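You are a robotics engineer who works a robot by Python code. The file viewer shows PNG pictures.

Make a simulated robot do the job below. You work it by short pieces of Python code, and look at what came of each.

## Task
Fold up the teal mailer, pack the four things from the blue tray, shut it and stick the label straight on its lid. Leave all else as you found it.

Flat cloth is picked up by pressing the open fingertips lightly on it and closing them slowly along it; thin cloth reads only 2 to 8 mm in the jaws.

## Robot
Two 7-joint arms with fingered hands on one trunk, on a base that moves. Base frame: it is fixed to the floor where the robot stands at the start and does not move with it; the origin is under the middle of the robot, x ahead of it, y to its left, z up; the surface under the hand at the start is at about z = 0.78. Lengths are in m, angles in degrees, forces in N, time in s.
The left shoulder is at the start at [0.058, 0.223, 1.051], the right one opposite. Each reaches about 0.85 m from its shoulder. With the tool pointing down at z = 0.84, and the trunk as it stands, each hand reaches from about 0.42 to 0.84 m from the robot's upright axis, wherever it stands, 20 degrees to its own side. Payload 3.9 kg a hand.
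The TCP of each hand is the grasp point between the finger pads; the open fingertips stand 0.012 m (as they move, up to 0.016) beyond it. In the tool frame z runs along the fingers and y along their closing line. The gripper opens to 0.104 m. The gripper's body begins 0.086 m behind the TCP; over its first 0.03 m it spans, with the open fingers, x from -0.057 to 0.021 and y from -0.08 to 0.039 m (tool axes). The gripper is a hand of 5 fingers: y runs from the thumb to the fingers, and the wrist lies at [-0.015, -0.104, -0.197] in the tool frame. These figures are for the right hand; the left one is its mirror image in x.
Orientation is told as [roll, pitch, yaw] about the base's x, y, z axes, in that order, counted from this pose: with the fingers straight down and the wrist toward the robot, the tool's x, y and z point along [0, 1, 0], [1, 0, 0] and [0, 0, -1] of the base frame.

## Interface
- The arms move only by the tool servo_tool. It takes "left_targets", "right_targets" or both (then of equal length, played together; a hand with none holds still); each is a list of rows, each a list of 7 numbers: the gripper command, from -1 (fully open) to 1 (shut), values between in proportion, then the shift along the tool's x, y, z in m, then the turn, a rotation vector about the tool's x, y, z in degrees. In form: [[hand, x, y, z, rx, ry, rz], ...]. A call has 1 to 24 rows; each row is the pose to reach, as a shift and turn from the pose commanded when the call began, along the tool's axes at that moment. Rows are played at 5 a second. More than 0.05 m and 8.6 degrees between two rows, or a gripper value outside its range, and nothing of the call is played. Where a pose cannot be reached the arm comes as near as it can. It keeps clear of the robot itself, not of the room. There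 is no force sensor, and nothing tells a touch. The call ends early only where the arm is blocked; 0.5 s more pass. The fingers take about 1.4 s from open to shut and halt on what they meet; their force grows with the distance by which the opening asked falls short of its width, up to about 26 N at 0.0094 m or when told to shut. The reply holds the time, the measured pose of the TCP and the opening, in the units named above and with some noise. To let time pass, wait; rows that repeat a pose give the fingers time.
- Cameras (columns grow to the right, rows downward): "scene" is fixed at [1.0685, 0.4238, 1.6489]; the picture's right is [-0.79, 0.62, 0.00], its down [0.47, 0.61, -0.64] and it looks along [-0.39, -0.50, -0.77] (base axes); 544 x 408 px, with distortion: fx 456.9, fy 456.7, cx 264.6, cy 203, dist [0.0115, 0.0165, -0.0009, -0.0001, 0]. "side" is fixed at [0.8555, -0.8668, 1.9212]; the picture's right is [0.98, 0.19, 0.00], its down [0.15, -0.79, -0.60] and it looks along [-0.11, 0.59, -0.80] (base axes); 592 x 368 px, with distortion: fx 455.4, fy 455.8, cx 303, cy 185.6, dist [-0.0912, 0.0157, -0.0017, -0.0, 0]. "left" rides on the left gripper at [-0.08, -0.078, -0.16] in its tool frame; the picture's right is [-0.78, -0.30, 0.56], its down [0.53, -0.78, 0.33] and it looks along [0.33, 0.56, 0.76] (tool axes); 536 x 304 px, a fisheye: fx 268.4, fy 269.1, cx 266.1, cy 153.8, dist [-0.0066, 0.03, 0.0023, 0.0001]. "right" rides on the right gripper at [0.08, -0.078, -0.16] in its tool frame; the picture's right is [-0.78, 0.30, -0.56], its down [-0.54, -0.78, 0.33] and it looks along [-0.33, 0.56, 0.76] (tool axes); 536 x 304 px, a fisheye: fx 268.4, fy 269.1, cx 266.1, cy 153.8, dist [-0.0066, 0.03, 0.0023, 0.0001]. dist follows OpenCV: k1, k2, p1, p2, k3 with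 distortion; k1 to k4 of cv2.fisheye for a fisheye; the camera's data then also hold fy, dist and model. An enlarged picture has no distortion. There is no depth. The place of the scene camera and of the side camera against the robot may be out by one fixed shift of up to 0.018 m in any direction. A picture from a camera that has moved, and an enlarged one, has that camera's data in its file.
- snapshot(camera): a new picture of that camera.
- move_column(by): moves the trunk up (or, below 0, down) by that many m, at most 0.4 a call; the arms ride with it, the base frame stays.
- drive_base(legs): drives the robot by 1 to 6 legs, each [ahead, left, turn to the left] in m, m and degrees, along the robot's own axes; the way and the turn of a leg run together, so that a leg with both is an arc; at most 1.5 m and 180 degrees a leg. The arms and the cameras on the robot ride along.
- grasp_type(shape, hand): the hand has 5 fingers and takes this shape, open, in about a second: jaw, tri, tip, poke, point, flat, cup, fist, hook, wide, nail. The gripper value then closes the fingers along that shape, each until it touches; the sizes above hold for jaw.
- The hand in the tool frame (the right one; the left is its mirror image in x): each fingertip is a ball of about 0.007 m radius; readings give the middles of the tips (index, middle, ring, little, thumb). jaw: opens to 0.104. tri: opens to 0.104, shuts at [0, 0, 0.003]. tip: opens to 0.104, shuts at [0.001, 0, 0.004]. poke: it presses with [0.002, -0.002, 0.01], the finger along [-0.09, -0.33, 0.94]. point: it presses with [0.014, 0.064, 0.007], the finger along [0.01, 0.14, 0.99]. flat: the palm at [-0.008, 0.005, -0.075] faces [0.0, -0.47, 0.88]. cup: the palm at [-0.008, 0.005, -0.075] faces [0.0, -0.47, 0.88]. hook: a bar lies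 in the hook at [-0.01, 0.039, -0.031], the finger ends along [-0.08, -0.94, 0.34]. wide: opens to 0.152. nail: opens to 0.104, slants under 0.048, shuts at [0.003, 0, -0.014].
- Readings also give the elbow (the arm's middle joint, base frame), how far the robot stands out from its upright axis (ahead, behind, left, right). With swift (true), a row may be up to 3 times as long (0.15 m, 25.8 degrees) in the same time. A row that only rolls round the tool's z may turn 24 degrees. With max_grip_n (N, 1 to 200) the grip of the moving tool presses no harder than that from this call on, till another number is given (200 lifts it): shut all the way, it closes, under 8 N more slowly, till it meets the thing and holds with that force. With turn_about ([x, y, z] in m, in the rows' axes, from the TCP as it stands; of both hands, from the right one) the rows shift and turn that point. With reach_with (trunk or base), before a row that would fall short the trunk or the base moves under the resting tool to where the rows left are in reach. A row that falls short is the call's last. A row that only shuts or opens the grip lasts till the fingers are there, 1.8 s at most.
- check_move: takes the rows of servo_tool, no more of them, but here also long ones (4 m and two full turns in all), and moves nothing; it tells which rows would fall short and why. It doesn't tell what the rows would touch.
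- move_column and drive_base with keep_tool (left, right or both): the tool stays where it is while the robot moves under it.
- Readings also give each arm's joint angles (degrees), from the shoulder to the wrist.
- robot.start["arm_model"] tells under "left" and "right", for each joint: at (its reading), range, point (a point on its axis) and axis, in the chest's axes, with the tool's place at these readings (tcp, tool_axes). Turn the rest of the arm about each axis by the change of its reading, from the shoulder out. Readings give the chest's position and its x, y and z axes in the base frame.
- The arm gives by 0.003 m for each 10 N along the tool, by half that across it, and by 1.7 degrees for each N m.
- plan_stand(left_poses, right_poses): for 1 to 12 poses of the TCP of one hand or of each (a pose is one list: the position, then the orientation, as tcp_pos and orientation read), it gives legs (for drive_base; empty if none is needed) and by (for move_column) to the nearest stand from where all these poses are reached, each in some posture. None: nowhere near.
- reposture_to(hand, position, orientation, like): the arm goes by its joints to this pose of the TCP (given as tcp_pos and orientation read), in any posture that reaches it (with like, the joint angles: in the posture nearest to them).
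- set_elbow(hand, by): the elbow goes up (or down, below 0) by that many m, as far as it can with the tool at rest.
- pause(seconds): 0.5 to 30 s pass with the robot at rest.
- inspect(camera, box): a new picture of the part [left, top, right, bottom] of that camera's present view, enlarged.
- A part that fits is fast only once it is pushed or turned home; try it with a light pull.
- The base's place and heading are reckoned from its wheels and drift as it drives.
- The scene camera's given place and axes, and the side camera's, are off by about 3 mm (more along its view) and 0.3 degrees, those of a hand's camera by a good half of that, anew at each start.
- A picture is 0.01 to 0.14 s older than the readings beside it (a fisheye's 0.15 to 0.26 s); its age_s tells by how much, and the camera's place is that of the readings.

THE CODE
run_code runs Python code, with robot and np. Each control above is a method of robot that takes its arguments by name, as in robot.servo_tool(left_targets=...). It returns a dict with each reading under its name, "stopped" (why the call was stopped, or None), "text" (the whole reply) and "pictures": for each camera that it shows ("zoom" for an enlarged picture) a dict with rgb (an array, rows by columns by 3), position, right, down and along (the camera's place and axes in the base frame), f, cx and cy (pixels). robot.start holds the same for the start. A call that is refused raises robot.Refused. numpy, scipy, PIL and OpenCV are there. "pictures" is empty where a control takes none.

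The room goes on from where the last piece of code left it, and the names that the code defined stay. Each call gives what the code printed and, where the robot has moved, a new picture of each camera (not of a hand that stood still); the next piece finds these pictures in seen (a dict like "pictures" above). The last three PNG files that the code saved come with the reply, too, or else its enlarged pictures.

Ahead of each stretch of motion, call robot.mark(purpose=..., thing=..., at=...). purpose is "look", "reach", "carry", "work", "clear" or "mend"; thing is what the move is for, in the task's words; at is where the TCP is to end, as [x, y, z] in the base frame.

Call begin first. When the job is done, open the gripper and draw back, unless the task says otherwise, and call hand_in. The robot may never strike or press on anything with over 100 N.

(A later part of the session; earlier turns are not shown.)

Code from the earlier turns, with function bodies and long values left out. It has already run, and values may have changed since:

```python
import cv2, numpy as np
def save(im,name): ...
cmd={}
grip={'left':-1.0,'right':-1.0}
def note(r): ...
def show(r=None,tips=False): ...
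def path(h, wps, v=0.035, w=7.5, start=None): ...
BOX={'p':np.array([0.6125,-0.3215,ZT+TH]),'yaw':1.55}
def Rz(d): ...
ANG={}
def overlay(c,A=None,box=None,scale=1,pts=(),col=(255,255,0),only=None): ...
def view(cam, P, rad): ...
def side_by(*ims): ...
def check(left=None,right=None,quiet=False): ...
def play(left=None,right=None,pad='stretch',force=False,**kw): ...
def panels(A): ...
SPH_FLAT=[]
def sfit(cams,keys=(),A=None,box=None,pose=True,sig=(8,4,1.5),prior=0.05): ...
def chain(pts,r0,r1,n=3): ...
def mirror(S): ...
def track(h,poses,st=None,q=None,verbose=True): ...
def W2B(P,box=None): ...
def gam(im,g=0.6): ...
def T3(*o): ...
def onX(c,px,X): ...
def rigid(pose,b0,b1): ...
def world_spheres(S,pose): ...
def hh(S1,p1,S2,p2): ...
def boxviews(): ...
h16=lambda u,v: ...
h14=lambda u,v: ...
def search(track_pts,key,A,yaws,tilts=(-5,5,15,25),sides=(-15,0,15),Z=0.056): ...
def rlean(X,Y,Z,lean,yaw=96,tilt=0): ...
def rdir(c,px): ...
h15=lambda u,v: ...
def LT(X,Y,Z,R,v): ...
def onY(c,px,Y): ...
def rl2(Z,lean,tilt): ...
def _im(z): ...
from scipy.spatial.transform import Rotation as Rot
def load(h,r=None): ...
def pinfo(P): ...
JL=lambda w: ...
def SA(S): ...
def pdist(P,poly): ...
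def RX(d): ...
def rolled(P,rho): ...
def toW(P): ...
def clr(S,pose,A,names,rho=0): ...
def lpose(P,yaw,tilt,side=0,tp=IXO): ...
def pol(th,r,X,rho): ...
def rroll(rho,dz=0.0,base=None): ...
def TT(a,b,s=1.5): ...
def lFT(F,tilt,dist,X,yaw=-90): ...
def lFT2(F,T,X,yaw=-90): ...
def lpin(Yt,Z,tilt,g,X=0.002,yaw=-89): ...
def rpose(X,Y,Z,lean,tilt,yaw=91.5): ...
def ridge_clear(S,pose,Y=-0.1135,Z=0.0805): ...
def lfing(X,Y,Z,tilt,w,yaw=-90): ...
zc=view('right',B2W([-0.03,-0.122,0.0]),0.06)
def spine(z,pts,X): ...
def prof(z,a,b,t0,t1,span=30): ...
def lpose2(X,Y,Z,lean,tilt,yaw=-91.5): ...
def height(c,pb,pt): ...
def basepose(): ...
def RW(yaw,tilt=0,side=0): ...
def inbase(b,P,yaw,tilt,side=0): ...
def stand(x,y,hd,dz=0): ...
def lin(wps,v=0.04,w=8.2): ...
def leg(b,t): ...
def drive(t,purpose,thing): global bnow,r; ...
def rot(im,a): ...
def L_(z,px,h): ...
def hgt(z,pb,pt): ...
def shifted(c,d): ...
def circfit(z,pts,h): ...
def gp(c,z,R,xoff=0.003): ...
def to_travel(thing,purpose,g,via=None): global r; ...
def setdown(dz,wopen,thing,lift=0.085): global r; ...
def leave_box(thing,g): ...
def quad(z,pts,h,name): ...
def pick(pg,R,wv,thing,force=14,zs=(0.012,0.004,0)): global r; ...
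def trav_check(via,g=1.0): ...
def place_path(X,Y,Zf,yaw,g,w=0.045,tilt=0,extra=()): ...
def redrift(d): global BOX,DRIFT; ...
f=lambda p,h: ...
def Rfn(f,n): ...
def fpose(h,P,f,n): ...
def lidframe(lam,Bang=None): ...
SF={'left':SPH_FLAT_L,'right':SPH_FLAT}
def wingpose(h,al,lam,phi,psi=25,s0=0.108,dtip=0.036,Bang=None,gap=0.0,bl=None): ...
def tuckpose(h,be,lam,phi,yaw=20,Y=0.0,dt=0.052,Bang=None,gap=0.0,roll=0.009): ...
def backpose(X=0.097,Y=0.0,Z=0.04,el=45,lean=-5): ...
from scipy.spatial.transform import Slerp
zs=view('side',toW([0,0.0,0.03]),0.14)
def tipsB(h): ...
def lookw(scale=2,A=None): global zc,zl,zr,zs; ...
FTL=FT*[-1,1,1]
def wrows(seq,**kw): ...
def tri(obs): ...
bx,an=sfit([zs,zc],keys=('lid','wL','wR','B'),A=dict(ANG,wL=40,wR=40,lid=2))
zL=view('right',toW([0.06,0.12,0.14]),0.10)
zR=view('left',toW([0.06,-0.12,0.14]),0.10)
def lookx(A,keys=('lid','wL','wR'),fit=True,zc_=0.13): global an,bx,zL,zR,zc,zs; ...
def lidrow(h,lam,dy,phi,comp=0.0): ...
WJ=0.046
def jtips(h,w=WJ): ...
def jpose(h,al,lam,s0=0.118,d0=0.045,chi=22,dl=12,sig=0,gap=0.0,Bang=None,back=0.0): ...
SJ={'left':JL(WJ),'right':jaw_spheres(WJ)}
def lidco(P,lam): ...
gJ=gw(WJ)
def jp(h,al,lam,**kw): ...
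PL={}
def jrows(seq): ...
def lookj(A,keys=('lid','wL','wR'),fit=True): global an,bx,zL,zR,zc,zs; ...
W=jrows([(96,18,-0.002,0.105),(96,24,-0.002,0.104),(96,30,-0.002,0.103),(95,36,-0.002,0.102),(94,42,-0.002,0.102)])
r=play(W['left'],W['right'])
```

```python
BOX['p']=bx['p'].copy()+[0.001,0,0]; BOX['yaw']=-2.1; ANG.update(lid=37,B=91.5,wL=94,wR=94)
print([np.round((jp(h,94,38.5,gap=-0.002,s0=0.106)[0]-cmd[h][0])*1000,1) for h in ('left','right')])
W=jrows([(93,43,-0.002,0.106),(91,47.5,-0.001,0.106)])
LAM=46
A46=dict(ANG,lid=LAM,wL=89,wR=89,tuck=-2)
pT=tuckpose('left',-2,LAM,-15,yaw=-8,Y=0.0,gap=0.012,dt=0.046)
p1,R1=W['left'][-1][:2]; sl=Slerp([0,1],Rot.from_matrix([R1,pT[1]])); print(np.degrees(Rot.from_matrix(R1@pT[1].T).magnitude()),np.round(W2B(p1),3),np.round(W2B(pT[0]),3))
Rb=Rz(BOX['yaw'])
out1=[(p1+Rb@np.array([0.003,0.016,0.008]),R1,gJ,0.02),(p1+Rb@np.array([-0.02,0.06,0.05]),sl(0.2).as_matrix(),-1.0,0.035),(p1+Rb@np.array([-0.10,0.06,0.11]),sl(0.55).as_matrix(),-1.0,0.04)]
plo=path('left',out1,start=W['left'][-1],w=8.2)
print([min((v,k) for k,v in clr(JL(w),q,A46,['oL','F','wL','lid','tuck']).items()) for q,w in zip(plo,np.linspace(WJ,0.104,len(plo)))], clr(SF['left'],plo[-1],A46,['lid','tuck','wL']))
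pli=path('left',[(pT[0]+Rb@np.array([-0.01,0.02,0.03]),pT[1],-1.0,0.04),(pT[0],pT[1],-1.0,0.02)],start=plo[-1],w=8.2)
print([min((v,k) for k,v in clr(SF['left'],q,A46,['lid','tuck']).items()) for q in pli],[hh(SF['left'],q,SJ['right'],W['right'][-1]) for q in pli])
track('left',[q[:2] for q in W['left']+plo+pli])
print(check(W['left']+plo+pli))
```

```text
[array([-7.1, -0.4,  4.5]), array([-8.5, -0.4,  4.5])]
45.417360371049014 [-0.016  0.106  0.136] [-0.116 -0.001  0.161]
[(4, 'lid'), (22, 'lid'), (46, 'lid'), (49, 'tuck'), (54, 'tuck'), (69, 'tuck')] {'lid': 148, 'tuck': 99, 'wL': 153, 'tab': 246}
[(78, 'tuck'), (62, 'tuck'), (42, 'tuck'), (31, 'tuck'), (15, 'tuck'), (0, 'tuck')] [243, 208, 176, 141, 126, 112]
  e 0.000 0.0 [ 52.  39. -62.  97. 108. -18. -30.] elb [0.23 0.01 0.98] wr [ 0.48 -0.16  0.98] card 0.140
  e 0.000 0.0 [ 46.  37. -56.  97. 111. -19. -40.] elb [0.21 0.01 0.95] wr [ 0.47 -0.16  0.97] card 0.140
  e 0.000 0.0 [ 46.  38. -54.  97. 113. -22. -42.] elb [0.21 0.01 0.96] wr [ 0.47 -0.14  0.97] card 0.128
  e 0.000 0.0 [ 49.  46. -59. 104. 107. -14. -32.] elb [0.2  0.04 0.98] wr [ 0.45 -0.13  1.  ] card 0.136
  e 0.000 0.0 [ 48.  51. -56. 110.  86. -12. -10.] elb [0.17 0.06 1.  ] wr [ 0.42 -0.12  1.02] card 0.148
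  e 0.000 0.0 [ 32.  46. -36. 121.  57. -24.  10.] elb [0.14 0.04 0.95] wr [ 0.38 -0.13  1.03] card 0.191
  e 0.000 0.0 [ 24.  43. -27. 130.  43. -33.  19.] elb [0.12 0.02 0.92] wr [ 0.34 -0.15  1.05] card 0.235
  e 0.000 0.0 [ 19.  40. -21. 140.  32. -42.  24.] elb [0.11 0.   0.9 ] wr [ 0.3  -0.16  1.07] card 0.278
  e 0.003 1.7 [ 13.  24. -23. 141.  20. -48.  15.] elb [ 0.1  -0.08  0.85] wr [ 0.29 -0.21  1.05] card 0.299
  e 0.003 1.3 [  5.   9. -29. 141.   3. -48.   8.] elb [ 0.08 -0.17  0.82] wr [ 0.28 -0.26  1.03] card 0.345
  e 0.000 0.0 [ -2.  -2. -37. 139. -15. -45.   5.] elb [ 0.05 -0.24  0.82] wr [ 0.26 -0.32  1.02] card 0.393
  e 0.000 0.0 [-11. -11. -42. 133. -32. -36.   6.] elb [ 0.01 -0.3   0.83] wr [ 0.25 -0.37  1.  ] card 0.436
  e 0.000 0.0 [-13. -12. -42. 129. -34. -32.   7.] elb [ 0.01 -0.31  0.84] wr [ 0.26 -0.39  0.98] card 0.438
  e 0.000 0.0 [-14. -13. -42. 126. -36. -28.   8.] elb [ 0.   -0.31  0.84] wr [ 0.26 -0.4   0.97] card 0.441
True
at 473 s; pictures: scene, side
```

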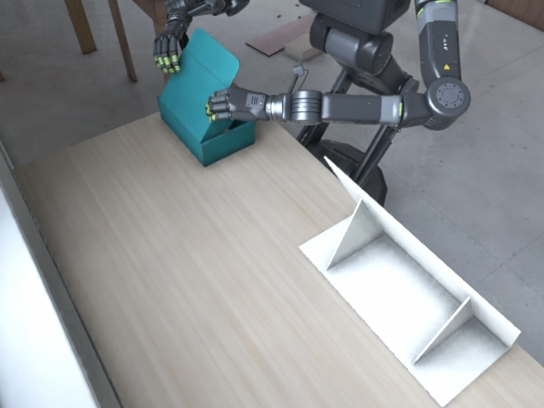

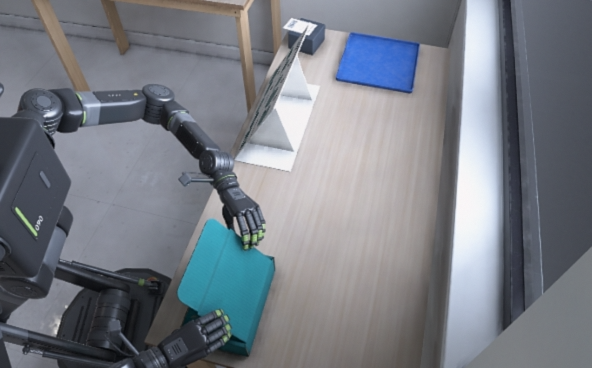

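```python
def flat_model(tips):
    S=[]
    for t,mx in zip(tips[:4],(0.004,-0.014,-0.030,-0.046)): S+=chain([np.array([mx,0.0283,-0.0762]),np.array(t)],0.0095,0.008)
    S+=chain([np.array([0.007,-0.0289,-0.0964]),np.array(tips[4])],0.017,0.009)
    return S+list(SPH_FLAT[30:])
SFR=flat_model([[0.0111,0.0978,-0.0257],[-0.0108,0.1045,-0.018],[-0.0316,0.0975,-0.023],[-0.054,0.0729,-0.0321],[0.0412,0.0565,-0.047]])
SF={'right':SFR,'left':mirror(SFR)}
def near(S,pose,A,k):
    S=SA(S); P=pose[0]+S[:,:3]@pose[1].T; d=pdist(P,toW(panels(A)[k]))-S[:,3]-0.0012; i=np.argsort(d)[:4]
    return [(S[j,:3].round(3).tolist(),int(round(d[j]*1000))) for j in i]
print(near(SF['left'],pT,A46,'tuck')); print(np.round(W2B(pT[0]+pT[1]@FTL),4),panels(A46)['tuck'].round(4))
```

```text
[([0.054, 0.073, -0.032], 3), ([0.012, 0.079, -0.037], 12), ([0.031, 0.074, -0.041], 13), ([-0.011, 0.098, -0.026], 15)]
[-0.0695 -0.      0.2569] [[-0.0369 -0.106   0.1826]
 [-0.0726 -0.106   0.2176]
 [-0.0819 -0.1     0.2267]
 [-0.0859 -0.086   0.2307]
 [-0.0859  0.086   0.2307]
 [-0.0819  0.1     0.2267]
 [-0.0726  0.106   0.2176]
 [-0.0369  0.106   0.1826]]
at 473 s; pictures: none, as the robot has not moved
```

```python
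W=jrows([(93,42,-0.002,0.0995),(90,47.5,-0.0005,0.0995)])
p1,R1=W['left'][-1][:2]; sl=Slerp([0,1],Rot.from_matrix([R1,pT[1]]))
out1=[(p1+Rb@np.array([0.004,0.016,0.008]),R1,gJ,0.02),(p1+Rb@np.array([-0.01,0.055,0.04]),sl(0.18).as_matrix(),-1.0,0.035),(p1+Rb@np.array([-0.055,0.05,0.065]),sl(0.5).as_matrix(),-1.0,0.04)]
plo=path('left',out1,start=W['left'][-1],w=8.2)
print([min((v,k) for k,v in clr(JL(w),q,A46,['oL','F','wL','lid','tuck']).items()) for q,w in zip(plo,np.linspace(WJ,0.104,len(plo)))], clr(SF['left'],plo[-1],A46,['lid','tuck','wL']))
pli=path('left',[(pT[0]+Rb@np.array([0.012,0.05,0.028]),sl(0.9).as_matrix(),-1.0,0.04),(pT[0]+[0,0,0.004],pT[1],-1.0,0.025)],start=plo[-1],w=8.2)
print([min((v,k) for k,v in clr(SF['left'],q,A46,['lid','tuck']).items()) for q in pli])
track('left',[q[:2] for q in plo+pli])
ok=check(W['left']+plo+pli); print(ok)
assert ok
robot.mark(purpose='work',thing='lid',at=[float(x) for x in W['left'][-1][0]])
r=play(W['left'],W['right']); show(r)
lookj(dict(ANG,wL=90,wR=90,lid=47),keys=('lid','B'))
```

```text
[(5, 'lid'), (23, 'lid'), (44, 'lid'), (45, 'lid'), (46, 'tuck')] {'lid': 92, 'tuck': 44, 'wL': 99, 'tab': 199}
[(30, 'tuck'), (30, 'tuck'), (28, 'tuck'), (20, 'tuck'), (12, 'tuck'), (7, 'tuck')]
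  e 0.000 0.0 [ 45.  37. -53.  95. 113. -23. -44.] elb [0.21 0.   0.95] wr [ 0.48 -0.14  0.97] card 0.124
  e 0.000 0.0 [ 47.  43. -56. 100. 109. -17. -37.] elb [0.2  0.03 0.97] wr [ 0.46 -0.13  0.99] card 0.128
  e 0.000 0.0 [ 52.  49. -62. 105. 102.  -9. -26.] elb [0.19 0.05 1.  ] wr [ 0.44 -0.12  1.  ] card 0.134
  e 0.000 0.0 [ 77.  56. -96. 116. 136.  16. -51.] elb [0.2  0.08 1.09] wr [ 0.4  -0.14  1.01] card 0.179
  e 0.000 0.0 [  82.   57. -102.  126.  146.   31.  -64.] elb [0.2  0.08 1.1 ] wr [ 0.36 -0.16  1.02] card 0.223
  e 0.000 0.0 [  80.   49. -104.  131.  150.   50.  -73.] elb [0.23 0.06 1.09] wr [ 0.33 -0.22  1.02] card 0.250
  e 0.000 0.0 [  76.   39. -104.  134.  151.   68.  -80.] elb [0.27 0.02 1.06] wr [ 0.3  -0.27  1.01] card 0.241
  e 0.000 0.0 [  72.   27. -104.  133.  149.   84.  -87.] elb [ 0.31 -0.03  1.03] wr [ 0.28 -0.33  1.  ] card 0.205
  e 0.000 0.0 [  70.   23. -105.  131.  147.   89.  -89.] elb [ 0.32 -0.05  1.02] wr [ 0.27 -0.35  0.99] card 0.196
  e 0.000 0.0 [  68.   18. -106.  129.  145.   92.  -90.] elb [ 0.32 -0.08  1.  ] wr [ 0.27 -0.37  0.98] card 0.193
  e 0.000 0.0 [  66.   14. -106.  126.  143.   96.  -91.] elb [ 0.33 -0.1   0.99] wr [ 0.26 -0.4   0.97] card 0.195
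True
t 475.2 stopped None base [0.078, -0.4404, 11.2] chest [0.0669, -0.4425, 1.1476]
  left [ 0.5869 -0.3416  0.9089] [-22.9, -43.8, -32.9] w 0.0459 d(mm) [-0.1  0.5  0. ] da 0.6 q [ 46  38 -56  96 111 -19 -40] elb [0.21 0.   0.96]
  right [ 0.5761 -0.5583  0.9113] [22.4, -44.3, 30.5] w 0.0463 d(mm) [-3.  -1.5  2.4] da 0.7 q [ -2  38   3 118  84 -33 -26] elb [ 0.18 -0.85  0.89]
sfit [ 0.5896 -0.4505  0.7802] -2.74 {'lid': 45.2, 'B': 92.5} cost 1400
at 475 s; pictures: scene, right, left, side, a.png, b.png, c.png
```

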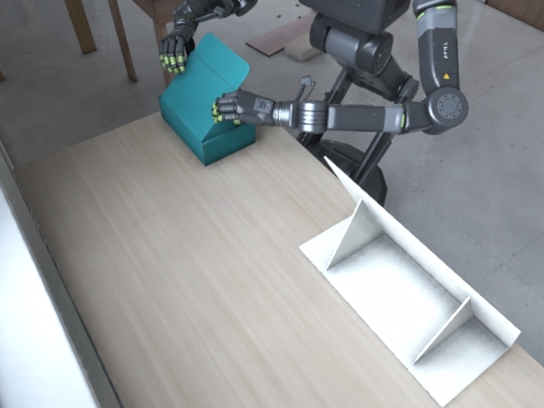

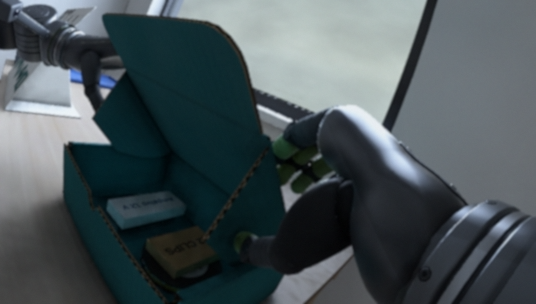

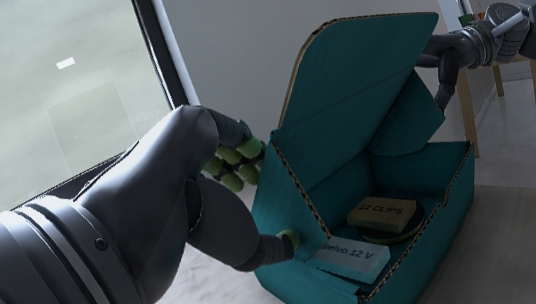

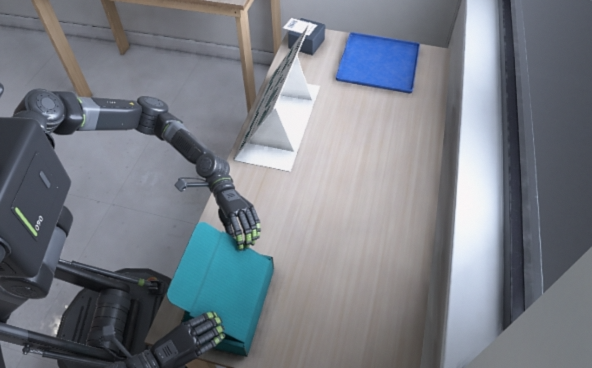

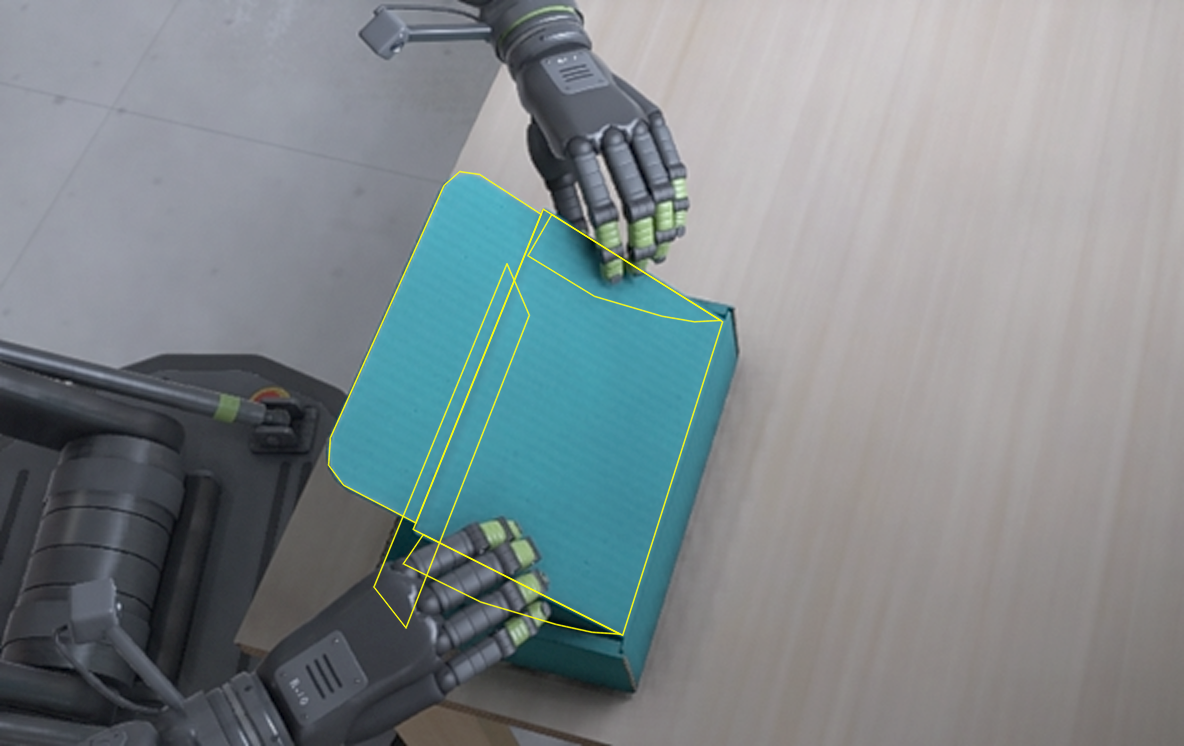

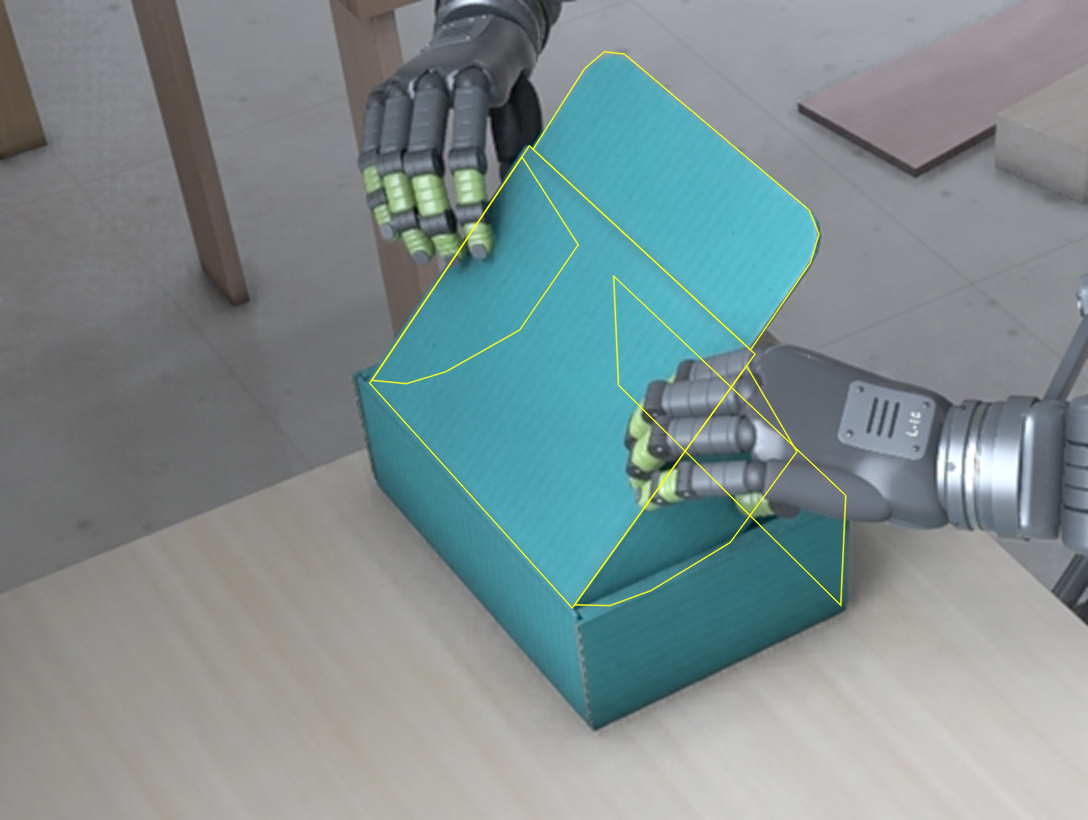

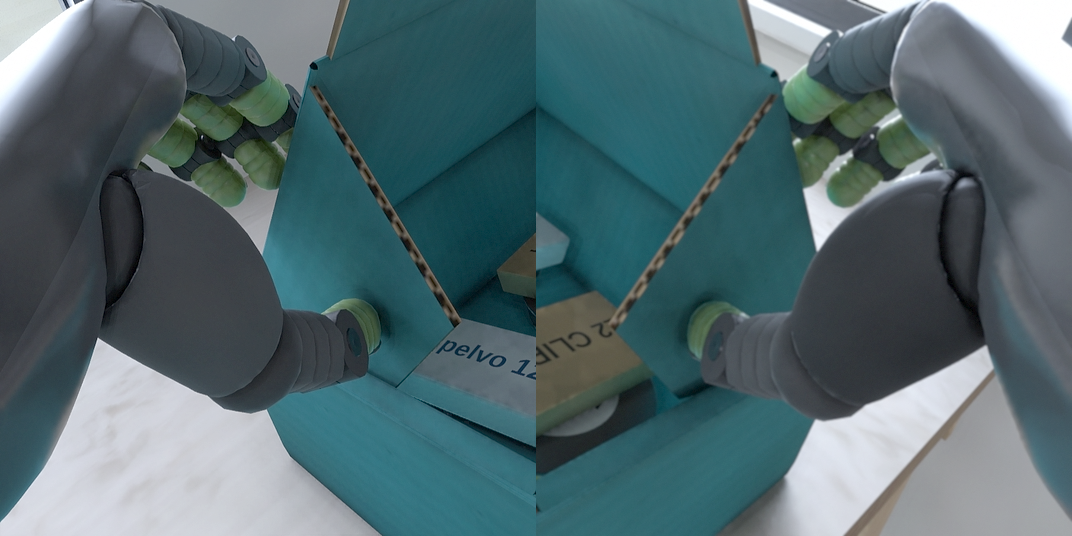

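```python
BOX['p']=bx['p'].copy(); BOX['yaw']=-2.7; ANG.update(lid=45.5,B=92.3,wL=89,wR=89,tuck=-2)
robot.mark(purpose='reach',thing='tuck flap',at=[float(x) for x in pT[0]])
r=play(left=plo)
r=note(robot.grasp_type(shape='flat',hand='left')); grip['left']=-1.0
show(r,tips=True)
lookj(ANG,keys=('lid','B','tuck'))
```

```text
t 478.1 stopped None base [0.078, -0.4404, 11.2] chest [0.0652, -0.4412, 1.148]
  left [ 0.5331 -0.2903  0.973 ] [-9.8, -48.1, -22.0] w 0.0 d(mm) [-0.7 -0.1 -0.9] da 0.7 q [  89   56 -111  126  143   35  -57] elb [0.21 0.08 1.13]
    tips [[-0.0116, 0.0904, -0.0183], [0.0112, 0.1012, -0.0143], [0.0319, 0.0948, -0.0198], [0.0535, 0.0721, -0.0331], [-0.0466, 0.0526, -0.0444]]
  right [ 0.5742 -0.557   0.9105] [22.4, -44.3, 30.5] w 0.0465 d(mm) [-4.9 -0.2  1.6] da 0.7 q [ -2  38   3 118  84 -33 -26] elb [ 0.18 -0.85  0.89]
    tips [[0.0059, 0.0298, 0.0043], [-0.0113, 0.0303, 0.0042], [-0.0277, 0.0304, 0.0011], [-0.0428, 0.0324, -0.0125], [0.0003, -0.0311, 0.0027]]
sfit [ 0.5883 -0.4504  0.7802] -2.99 {'lid': 40.5, 'B': 94.8, 'tuck': -3.0} cost 1663
at 478 s; pictures: scene, left, side, a.png, b.png, c.png
```

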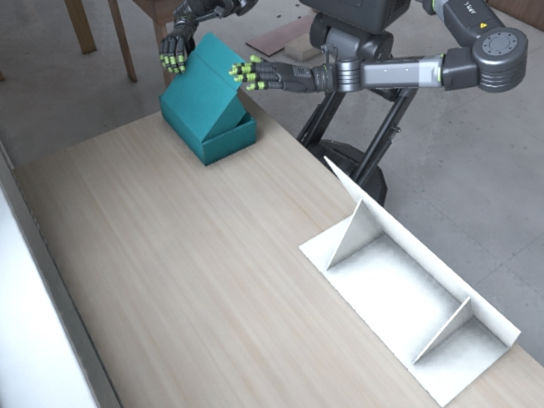

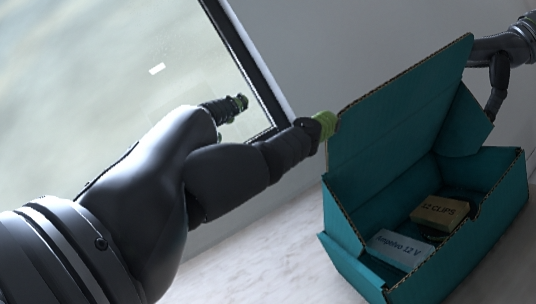

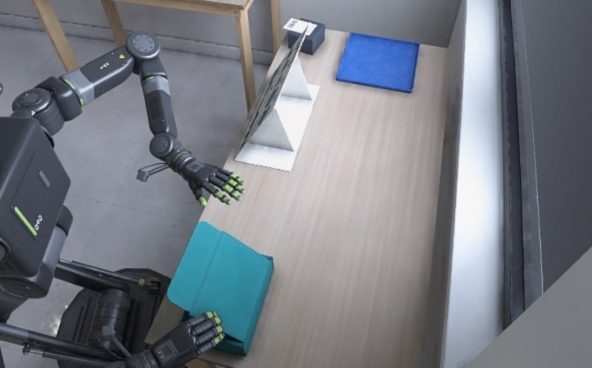

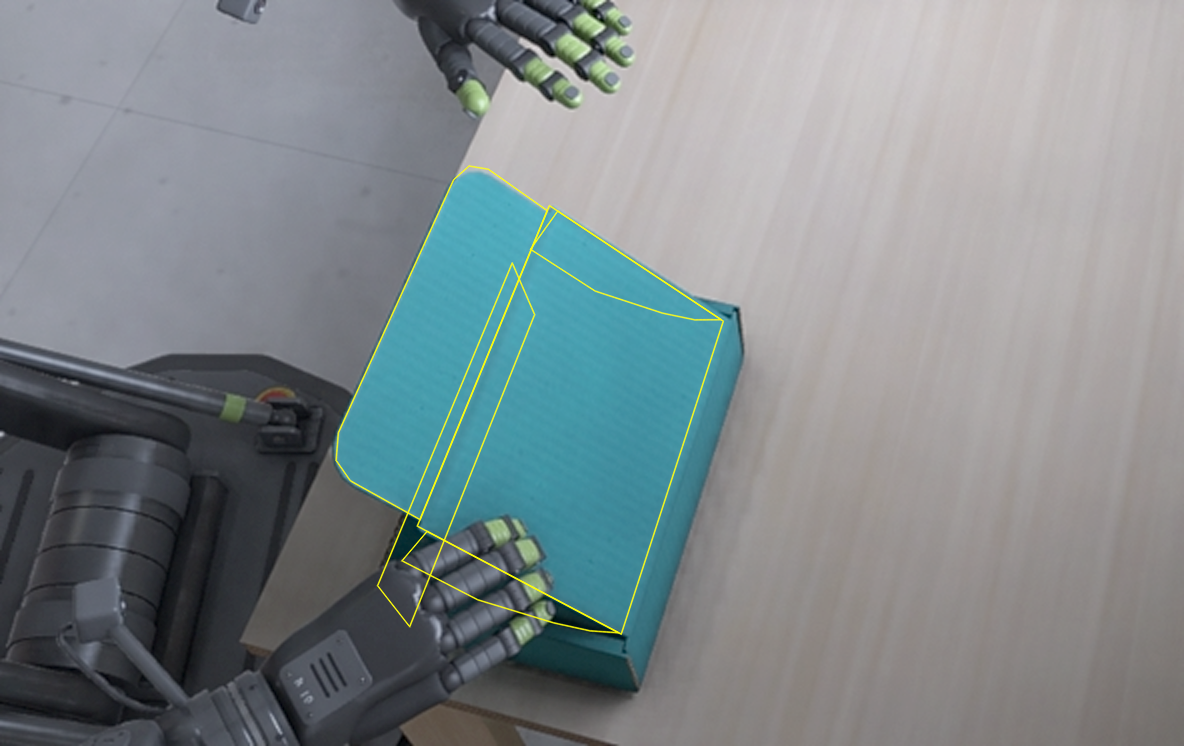

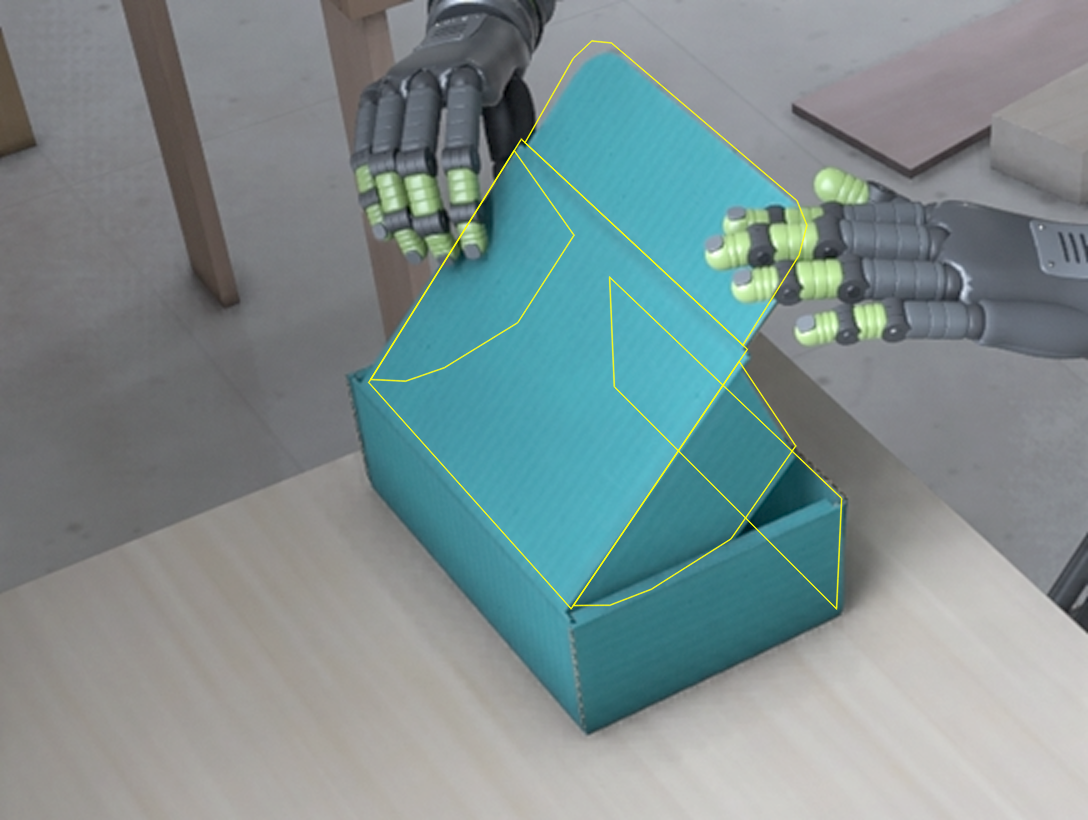

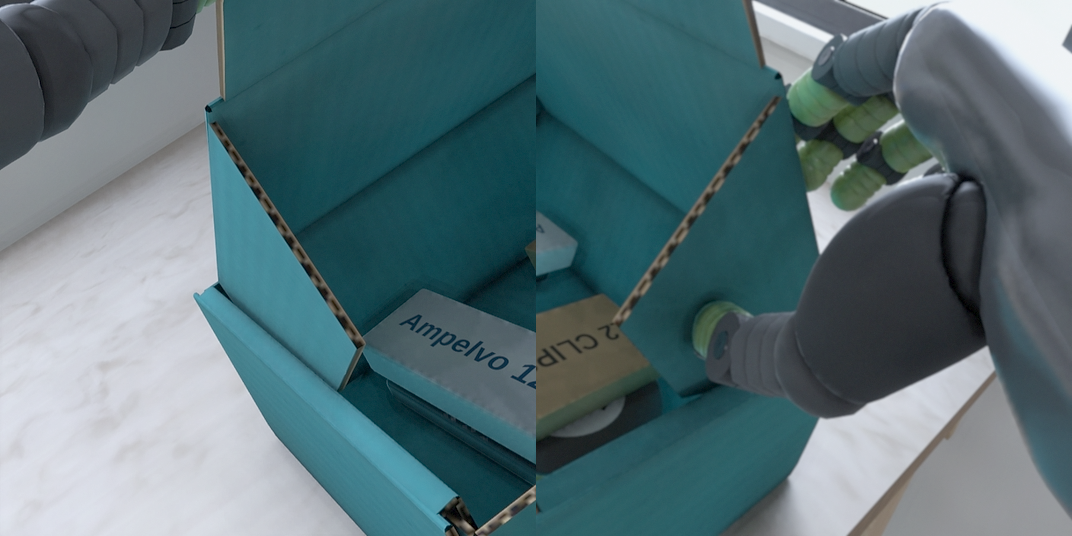

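```python
BOX['p']=np.array([0.5885,-0.4504,0.7802]); BOX['yaw']=-3.0; ANG.update(lid=45.3,B=92.3,tuck=-2); Rb=Rz(BOX['yaw'])
def tp(be,lam,phi,gap=0.0,**kw): return tuckpose('left',be,lam,phi,**{**dict(yaw=-5,Y=0.0,dt=0.045,gap=gap),**kw})
pT=tp(-2,45.3,-15,gap=0.008)
sl=Slerp([0,1],Rot.from_matrix([cmd['left'][1],pT[1]]))
pli=path('left',[(pT[0]+Rb@np.array([0.012,0.05,0.032]),sl(0.8).as_matrix(),-1.0,0.04),(pT[0]+[0.002,0,0.008],pT[1],-1.0,0.025)],w=8.2)
print([min((v,k) for k,v in clr(SF['left'],q,ANG,['lid','tuck']).items()) for q in pli])
seqB=[(2,45.3,-15),(15,45.3,-15),(30,45.3,-15),(45,45.3,-15),(60,46,-12),(75,47,-5),(90,48,2),(104,51,8),(110,56,12),(110,62,14),(106,68,15),(102,73,15)]
for be,lam,phi in seqB:
    po=tp(be,lam,phi); print(be,lam,np.round(W2B(po[0]+po[1]@FTL),4),clr(SF['left'],po,dict(ANG,tuck=be,lid=lam),['lid','tuck','F']))
track('left',[q[:2] for q in pli[::2]]+[tp(*s) for s in seqB[::2]+seqB[-1:]])
print(check(pli+[tp(*s)+(-1,) for s in seqB]))
```

```text
[(30, 'tuck'), (29, 'tuck'), (27, 'tuck'), (20, 'tuck'), (12, 'tuck'), (6, 'tuck')]
2 45.3 [-0.0699  0.      0.2417] {'lid': 58, 'tuck': -3, 'F': 132, 'tab': 129}
15 45.3 [-0.0786 -0.      0.2288] {'lid': 52, 'tuck': -3, 'F': 126, 'tab': 116}
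30 45.3 [-0.0847 -0.      0.2119] {'lid': 46, 'tuck': -3, 'F': 111, 'tab': 99}
45 45.3 [-0.0862 -0.      0.1941] {'lid': 40, 'tuck': -3, 'F': 94, 'tab': 81}
60 46 [-0.0841  0.      0.1757] {'lid': 36, 'tuck': -3, 'F': 78, 'tab': 77}
75 47 [-0.0797  0.      0.1636] {'lid': 32, 'tuck': 0, 'F': 69, 'tab': 98}
90 48 [-0.0734  0.      0.1543] {'lid': 29, 'tuck': 0, 'F': 62, 'tab': 113}
104 51 [-0.0691 -0.      0.1433] {'lid': 25, 'tuck': 0, 'F': 53, 'tab': 122}
110 56 [-0.0707 -0.      0.1309] {'lid': 23, 'tuck': 0, 'F': 44, 'tab': 119}
110 62 [-0.0753 -0.      0.1165] {'lid': 22, 'tuck': 0, 'F': 31, 'tab': 106}
106 68 [-0.0805  0.      0.1016] {'lid': 21, 'tuck': 0, 'F': 15, 'tab': 92}
102 73 [-0.084   0.      0.0887] {'lid': 21, 'tuck': 0, 'F': 2, 'tab': 79}
  e 0.000 0.0 [  87.   47. -113.  131.  149.   54.  -67.] elb [0.25 0.06 1.11] wr [ 0.33 -0.22  1.02] card 0.252
  e 0.000 0.0 [  77.   24. -110.  133.  151.   90.  -82.] elb [ 0.32 -0.04  1.05] wr [ 0.28 -0.34  1.  ] card 0.203
  e 0.000 0.0 [  72.   15. -110.  128.  148.   99.  -85.] elb [ 0.34 -0.09  1.02] wr [ 0.26 -0.38  0.98] card 0.196
  e 0.000 0.0 [  68.   10. -113.  123.  144.  102.  -85.] elb [ 0.34 -0.12  1.  ] wr [ 0.25 -0.4   0.95] card 0.200
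  e 0.000 0.0 [  65.   10. -117.  121.  140.  103.  -82.] elb [ 0.33 -0.12  0.98] wr [ 0.24 -0.4   0.92] card 0.201
  e 0.000 0.0 [  62.   10. -118.  118.  140.  101.  -80.] elb [ 0.32 -0.12  0.97] wr [ 0.24 -0.4   0.9 ] card 0.203
  e 0.000 0.0 [  62.   12. -110.  124.  156.   98.  -85.] elb [ 0.32 -0.11  0.97] wr [ 0.24 -0.4   0.95] card 0.200
  e 0.000 0.0 [  49.   15.  -94.  126.  161.   94. -101.] elb [ 0.27 -0.11  0.92] wr [ 0.25 -0.4   0.97] card 0.211
  e 0.000 0.0 [  46.   15.  -95.  125.  161.   93. -100.] elb [ 0.26 -0.1   0.91] wr [ 0.25 -0.4   0.95] card 0.216
  e 0.000 0.0 [ 45.  16. -96. 123. 159.  91. -99.] elb [ 0.26 -0.1   0.91] wr [ 0.24 -0.4   0.94] card 0.217
True
at 478 s; pictures: scene, side
```

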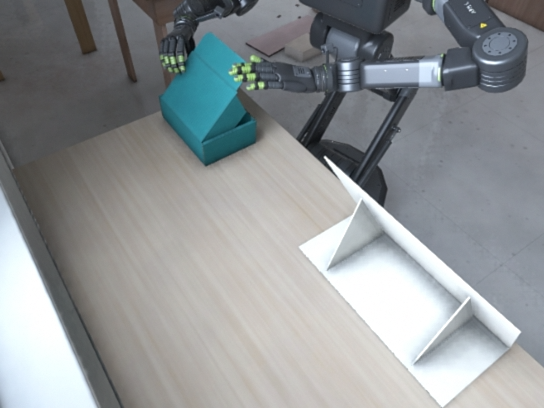

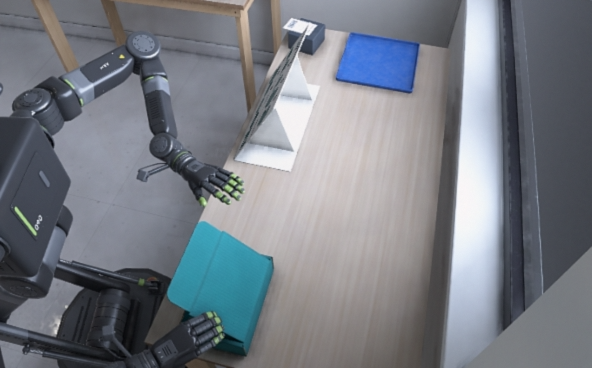

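```python
def tp(be,lam,phi,gap=0.0,roll=4,**kw):
    p,R=tuckpose('left',be,lam,phi,**{**dict(yaw=-5,Y=0.0,dt=0.045,gap=gap),**kw}); T=p+R@FTL
    f=R@np.array([0,0.77,0.638]); R2=Rot.from_rotvec(f/np.linalg.norm(f)*np.radians(roll)).as_matrix()@R
    return (T-R2@FTL,R2)
print(near(SF['left'],tp(2,45.3,-15),dict(ANG,tuck=2),'tuck'))
pT=tp(-2,45.3,-15,gap=0.008); sl=Slerp([0,1],Rot.from_matrix([cmd['left'][1],pT[1]]))
pli=path('left',[(pT[0]+Rb@np.array([0.012,0.05,0.032]),sl(0.8).as_matrix(),-1.0,0.04),(pT[0]+[0.002,0,0.008],pT[1],-1.0,0.025)],w=8.2)
robot.mark(purpose='reach',thing='tuck flap',at=[float(x) for x in pT[0]])
r=play(left=pli); show(r,tips=True); print(tipsB('left').tolist())
def lookt(A,keys=None):
    global zs,zc,zL,zR,bx,an
    zs=view('side',toW([-0.01,0,0.11]),0.22); zc=view('scene',toW([-0.01,0,0.12]),0.20)
    zL=view('left',toW([-0.06,0.0,0.15]),0.12); zR=view('right',toW([-0.05,0.0,0.17]),0.13)
    bx,an=sfit([zs,zc],keys=keys,A=A) if keys is not None else (BOX,A)
    on=('lid','tuck','F','B')
    save(gam(overlay(zs,A=an,box=bx,scale=2,only=on),0.75),'a.png'); save(gam(overlay(zc,A=an,box=bx,scale=2,only=on),0.75),'b.png')
    save(gam(side_by(overlay(zL,A=an,box=bx,only=on),overlay(zR,A=an,box=bx,only=on)),0.65),'c.png')
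lookt(ANG)
```

```text
[([0.054, 0.073, -0.032], -3), ([0.012, 0.079, -0.037], 1), ([0.031, 0.074, -0.041], 5), ([-0.011, 0.098, -0.026], 6)]
t 479.9 stopped None base [0.078, -0.4404, 11.2] chest [0.0667, -0.4433, 1.1479]
  left [ 0.4765 -0.4462  0.9412] [9.1, -53.6, -13.4] w 0.0 d(mm) [ 0.4 -2.7 -1. ] da 1.3 q [  64   12 -105  125  143  100  -96] elb [ 0.33 -0.11  0.98]
    tips [[-0.0119, 0.0958, -0.0245], [0.0111, 0.1052, -0.0188], [0.0332, 0.0968, -0.0236], [0.0546, 0.0764, -0.036], [-0.0398, 0.0553, -0.0472]]
  right [ 0.5762 -0.5591  0.9094] [22.4, -44.1, 30.4] w 0.0459 d(mm) [-2.9 -2.3  0.5] da 0.9 q [ -2  38   3 118  84 -33 -26] elb [ 0.18 -0.85  0.88]
    tips [[0.0059, 0.0298, 0.0043], [-0.0113, 0.0303, 0.0042], [-0.0277, 0.0304, 0.0011], [-0.0428, 0.0324, -0.0125], [0.0003, -0.0311, 0.0027]]
[[-0.0769, -0.0258, 0.2537], [-0.0653, -0.0041, 0.2604], [-0.0727, 0.0188, 0.2589], [-0.0932, 0.0425, 0.2521], [-0.1206, -0.0487, 0.2314]]
at 480 s; pictures: scene, left, side, a.png, b.png, c.png
```

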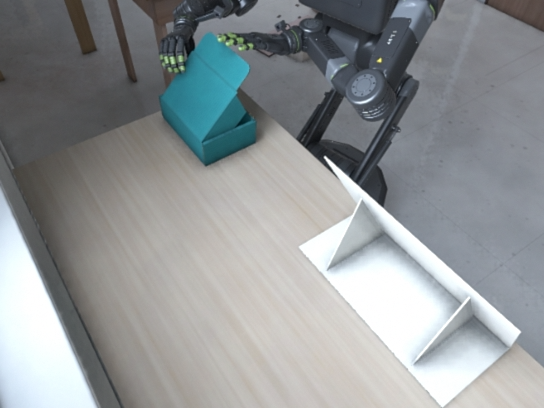

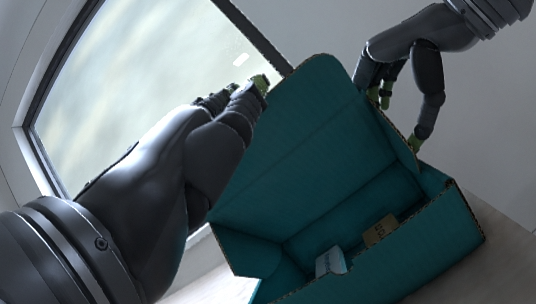

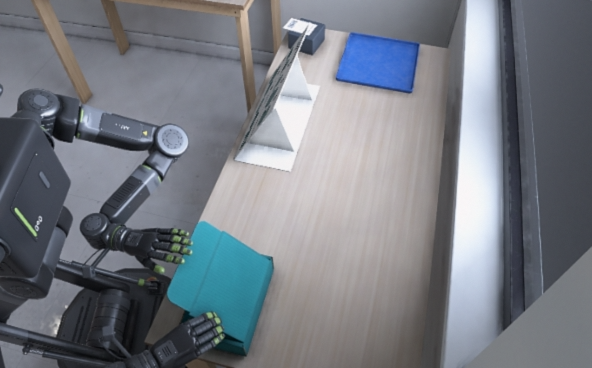

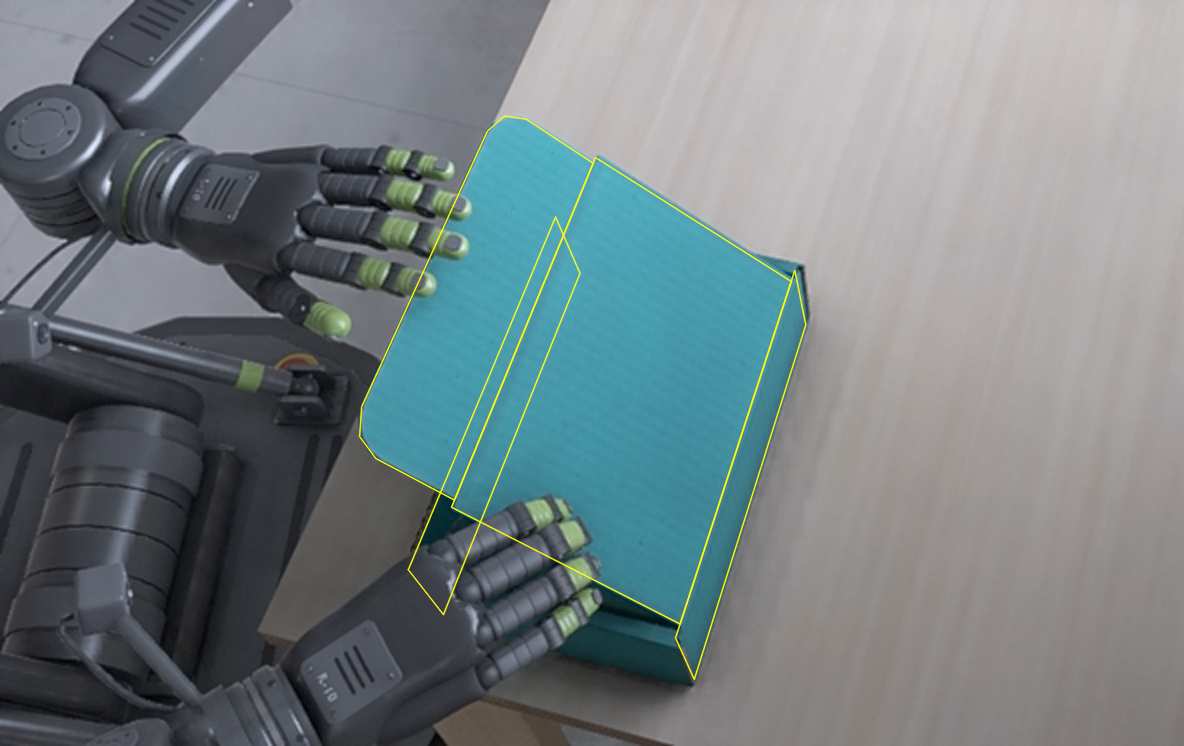

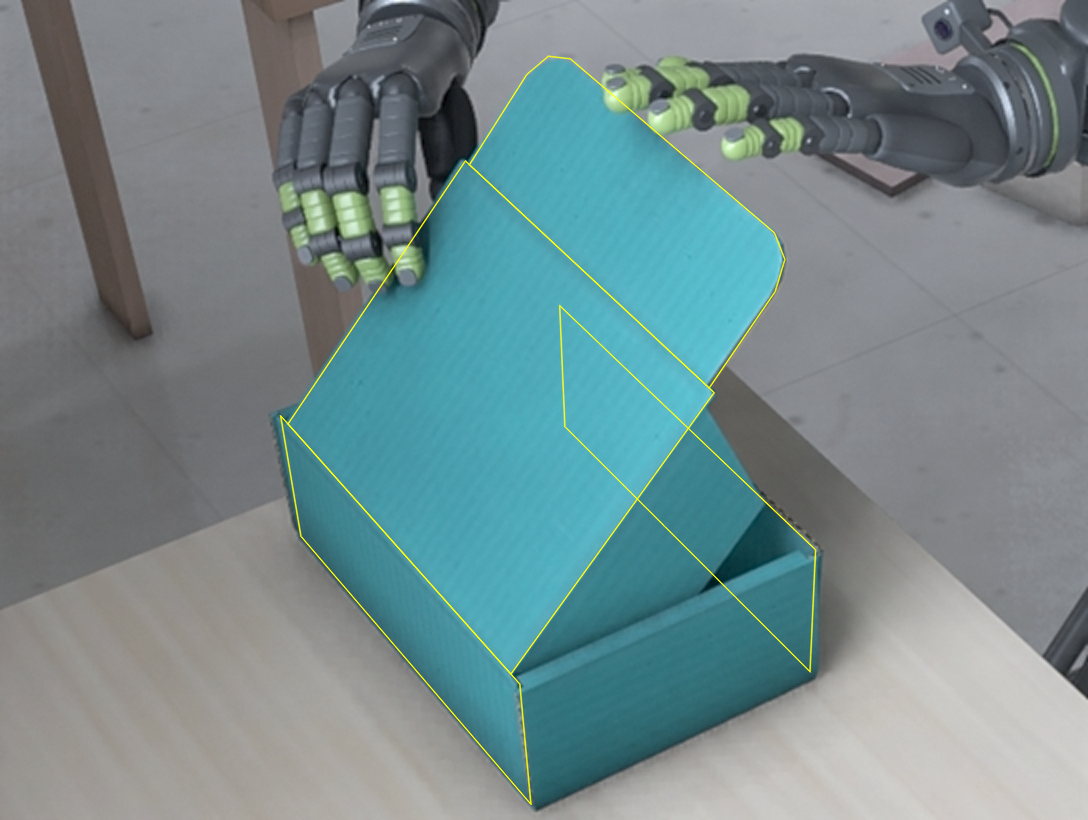

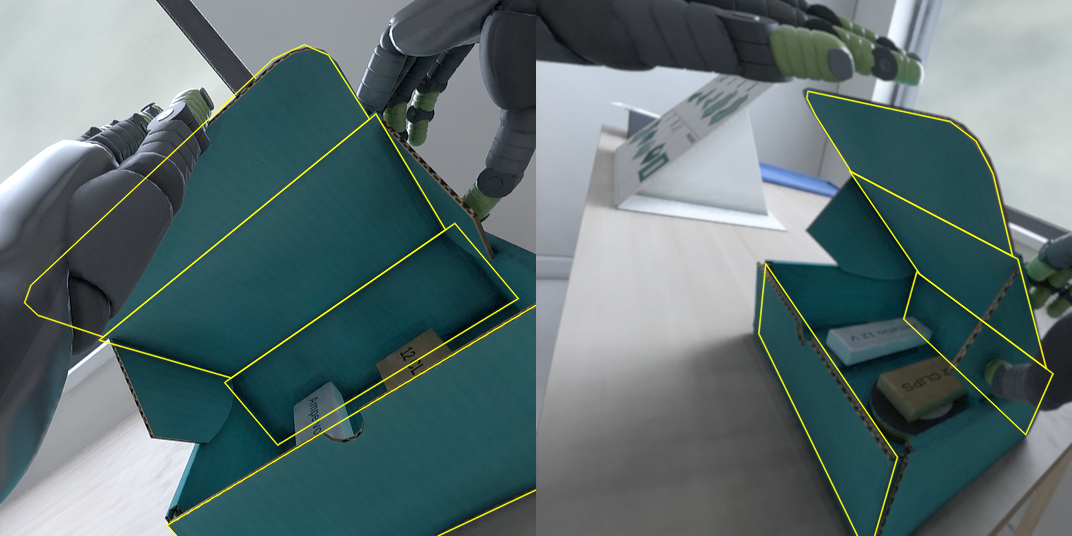

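```python
pl=[tp(be,45.3,-15,gap=g,dt=0.042)+(-1.0,) for be,g in ((-2,0.001),(6,-0.002),(14,-0.003),(20,-0.003))]
robot.mark(purpose='work',thing='tuck flap',at=[float(x) for x in pl[-1][0]])
r=play(left=pl); show(r,tips=True); print(tipsB('left').tolist())
lookt(dict(ANG,tuck=10,lid=47),keys=('lid','tuck'))
```

```text
t 481.1 stopped None base [0.078, -0.4404, 11.2] chest [0.0665, -0.4437, 1.1492]
  left [ 0.464  -0.4457  0.9037] [8.8, -54.3, -13.2] w 0.0 d(mm) [-1.4 -2.6  1.2] da 0.9 q [  54   14 -105  122  134   96  -97] elb [ 0.29 -0.11  0.94]
    tips [[-0.0114, 0.0954, -0.0244], [0.0111, 0.1052, -0.0188], [0.0332, 0.0968, -0.0236], [0.0546, 0.0764, -0.036], [-0.0398, 0.0553, -0.0472]]
  right [ 0.5758 -0.5582  0.911 ] [22.4, -44.3, 30.6] w 0.046 d(mm) [-3.3 -1.4  2.1] da 0.7 q [ -2  38   3 118  84 -33 -26] elb [ 0.18 -0.85  0.88]
    tips [[0.0064, 0.0289, 0.004], [-0.0113, 0.0303, 0.0042], [-0.0277, 0.0304, 0.0011], [-0.0428, 0.0324, -0.0125], [0.0006, -0.0314, 0.0023]]
[[-0.0905, -0.025, 0.2164], [-0.0789, -0.0038, 0.2234], [-0.0863, 0.0191, 0.2217], [-0.1067, 0.0428, 0.2146], [-0.134, -0.0485, 0.1941]]
sfit [ 0.5918 -0.4483  0.7802] -2.18 {'lid': 51.6, 'tuck': 7.5} cost 1231
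at 481 s; pictures: scene, left, side, a.png, b.png, c.png
```

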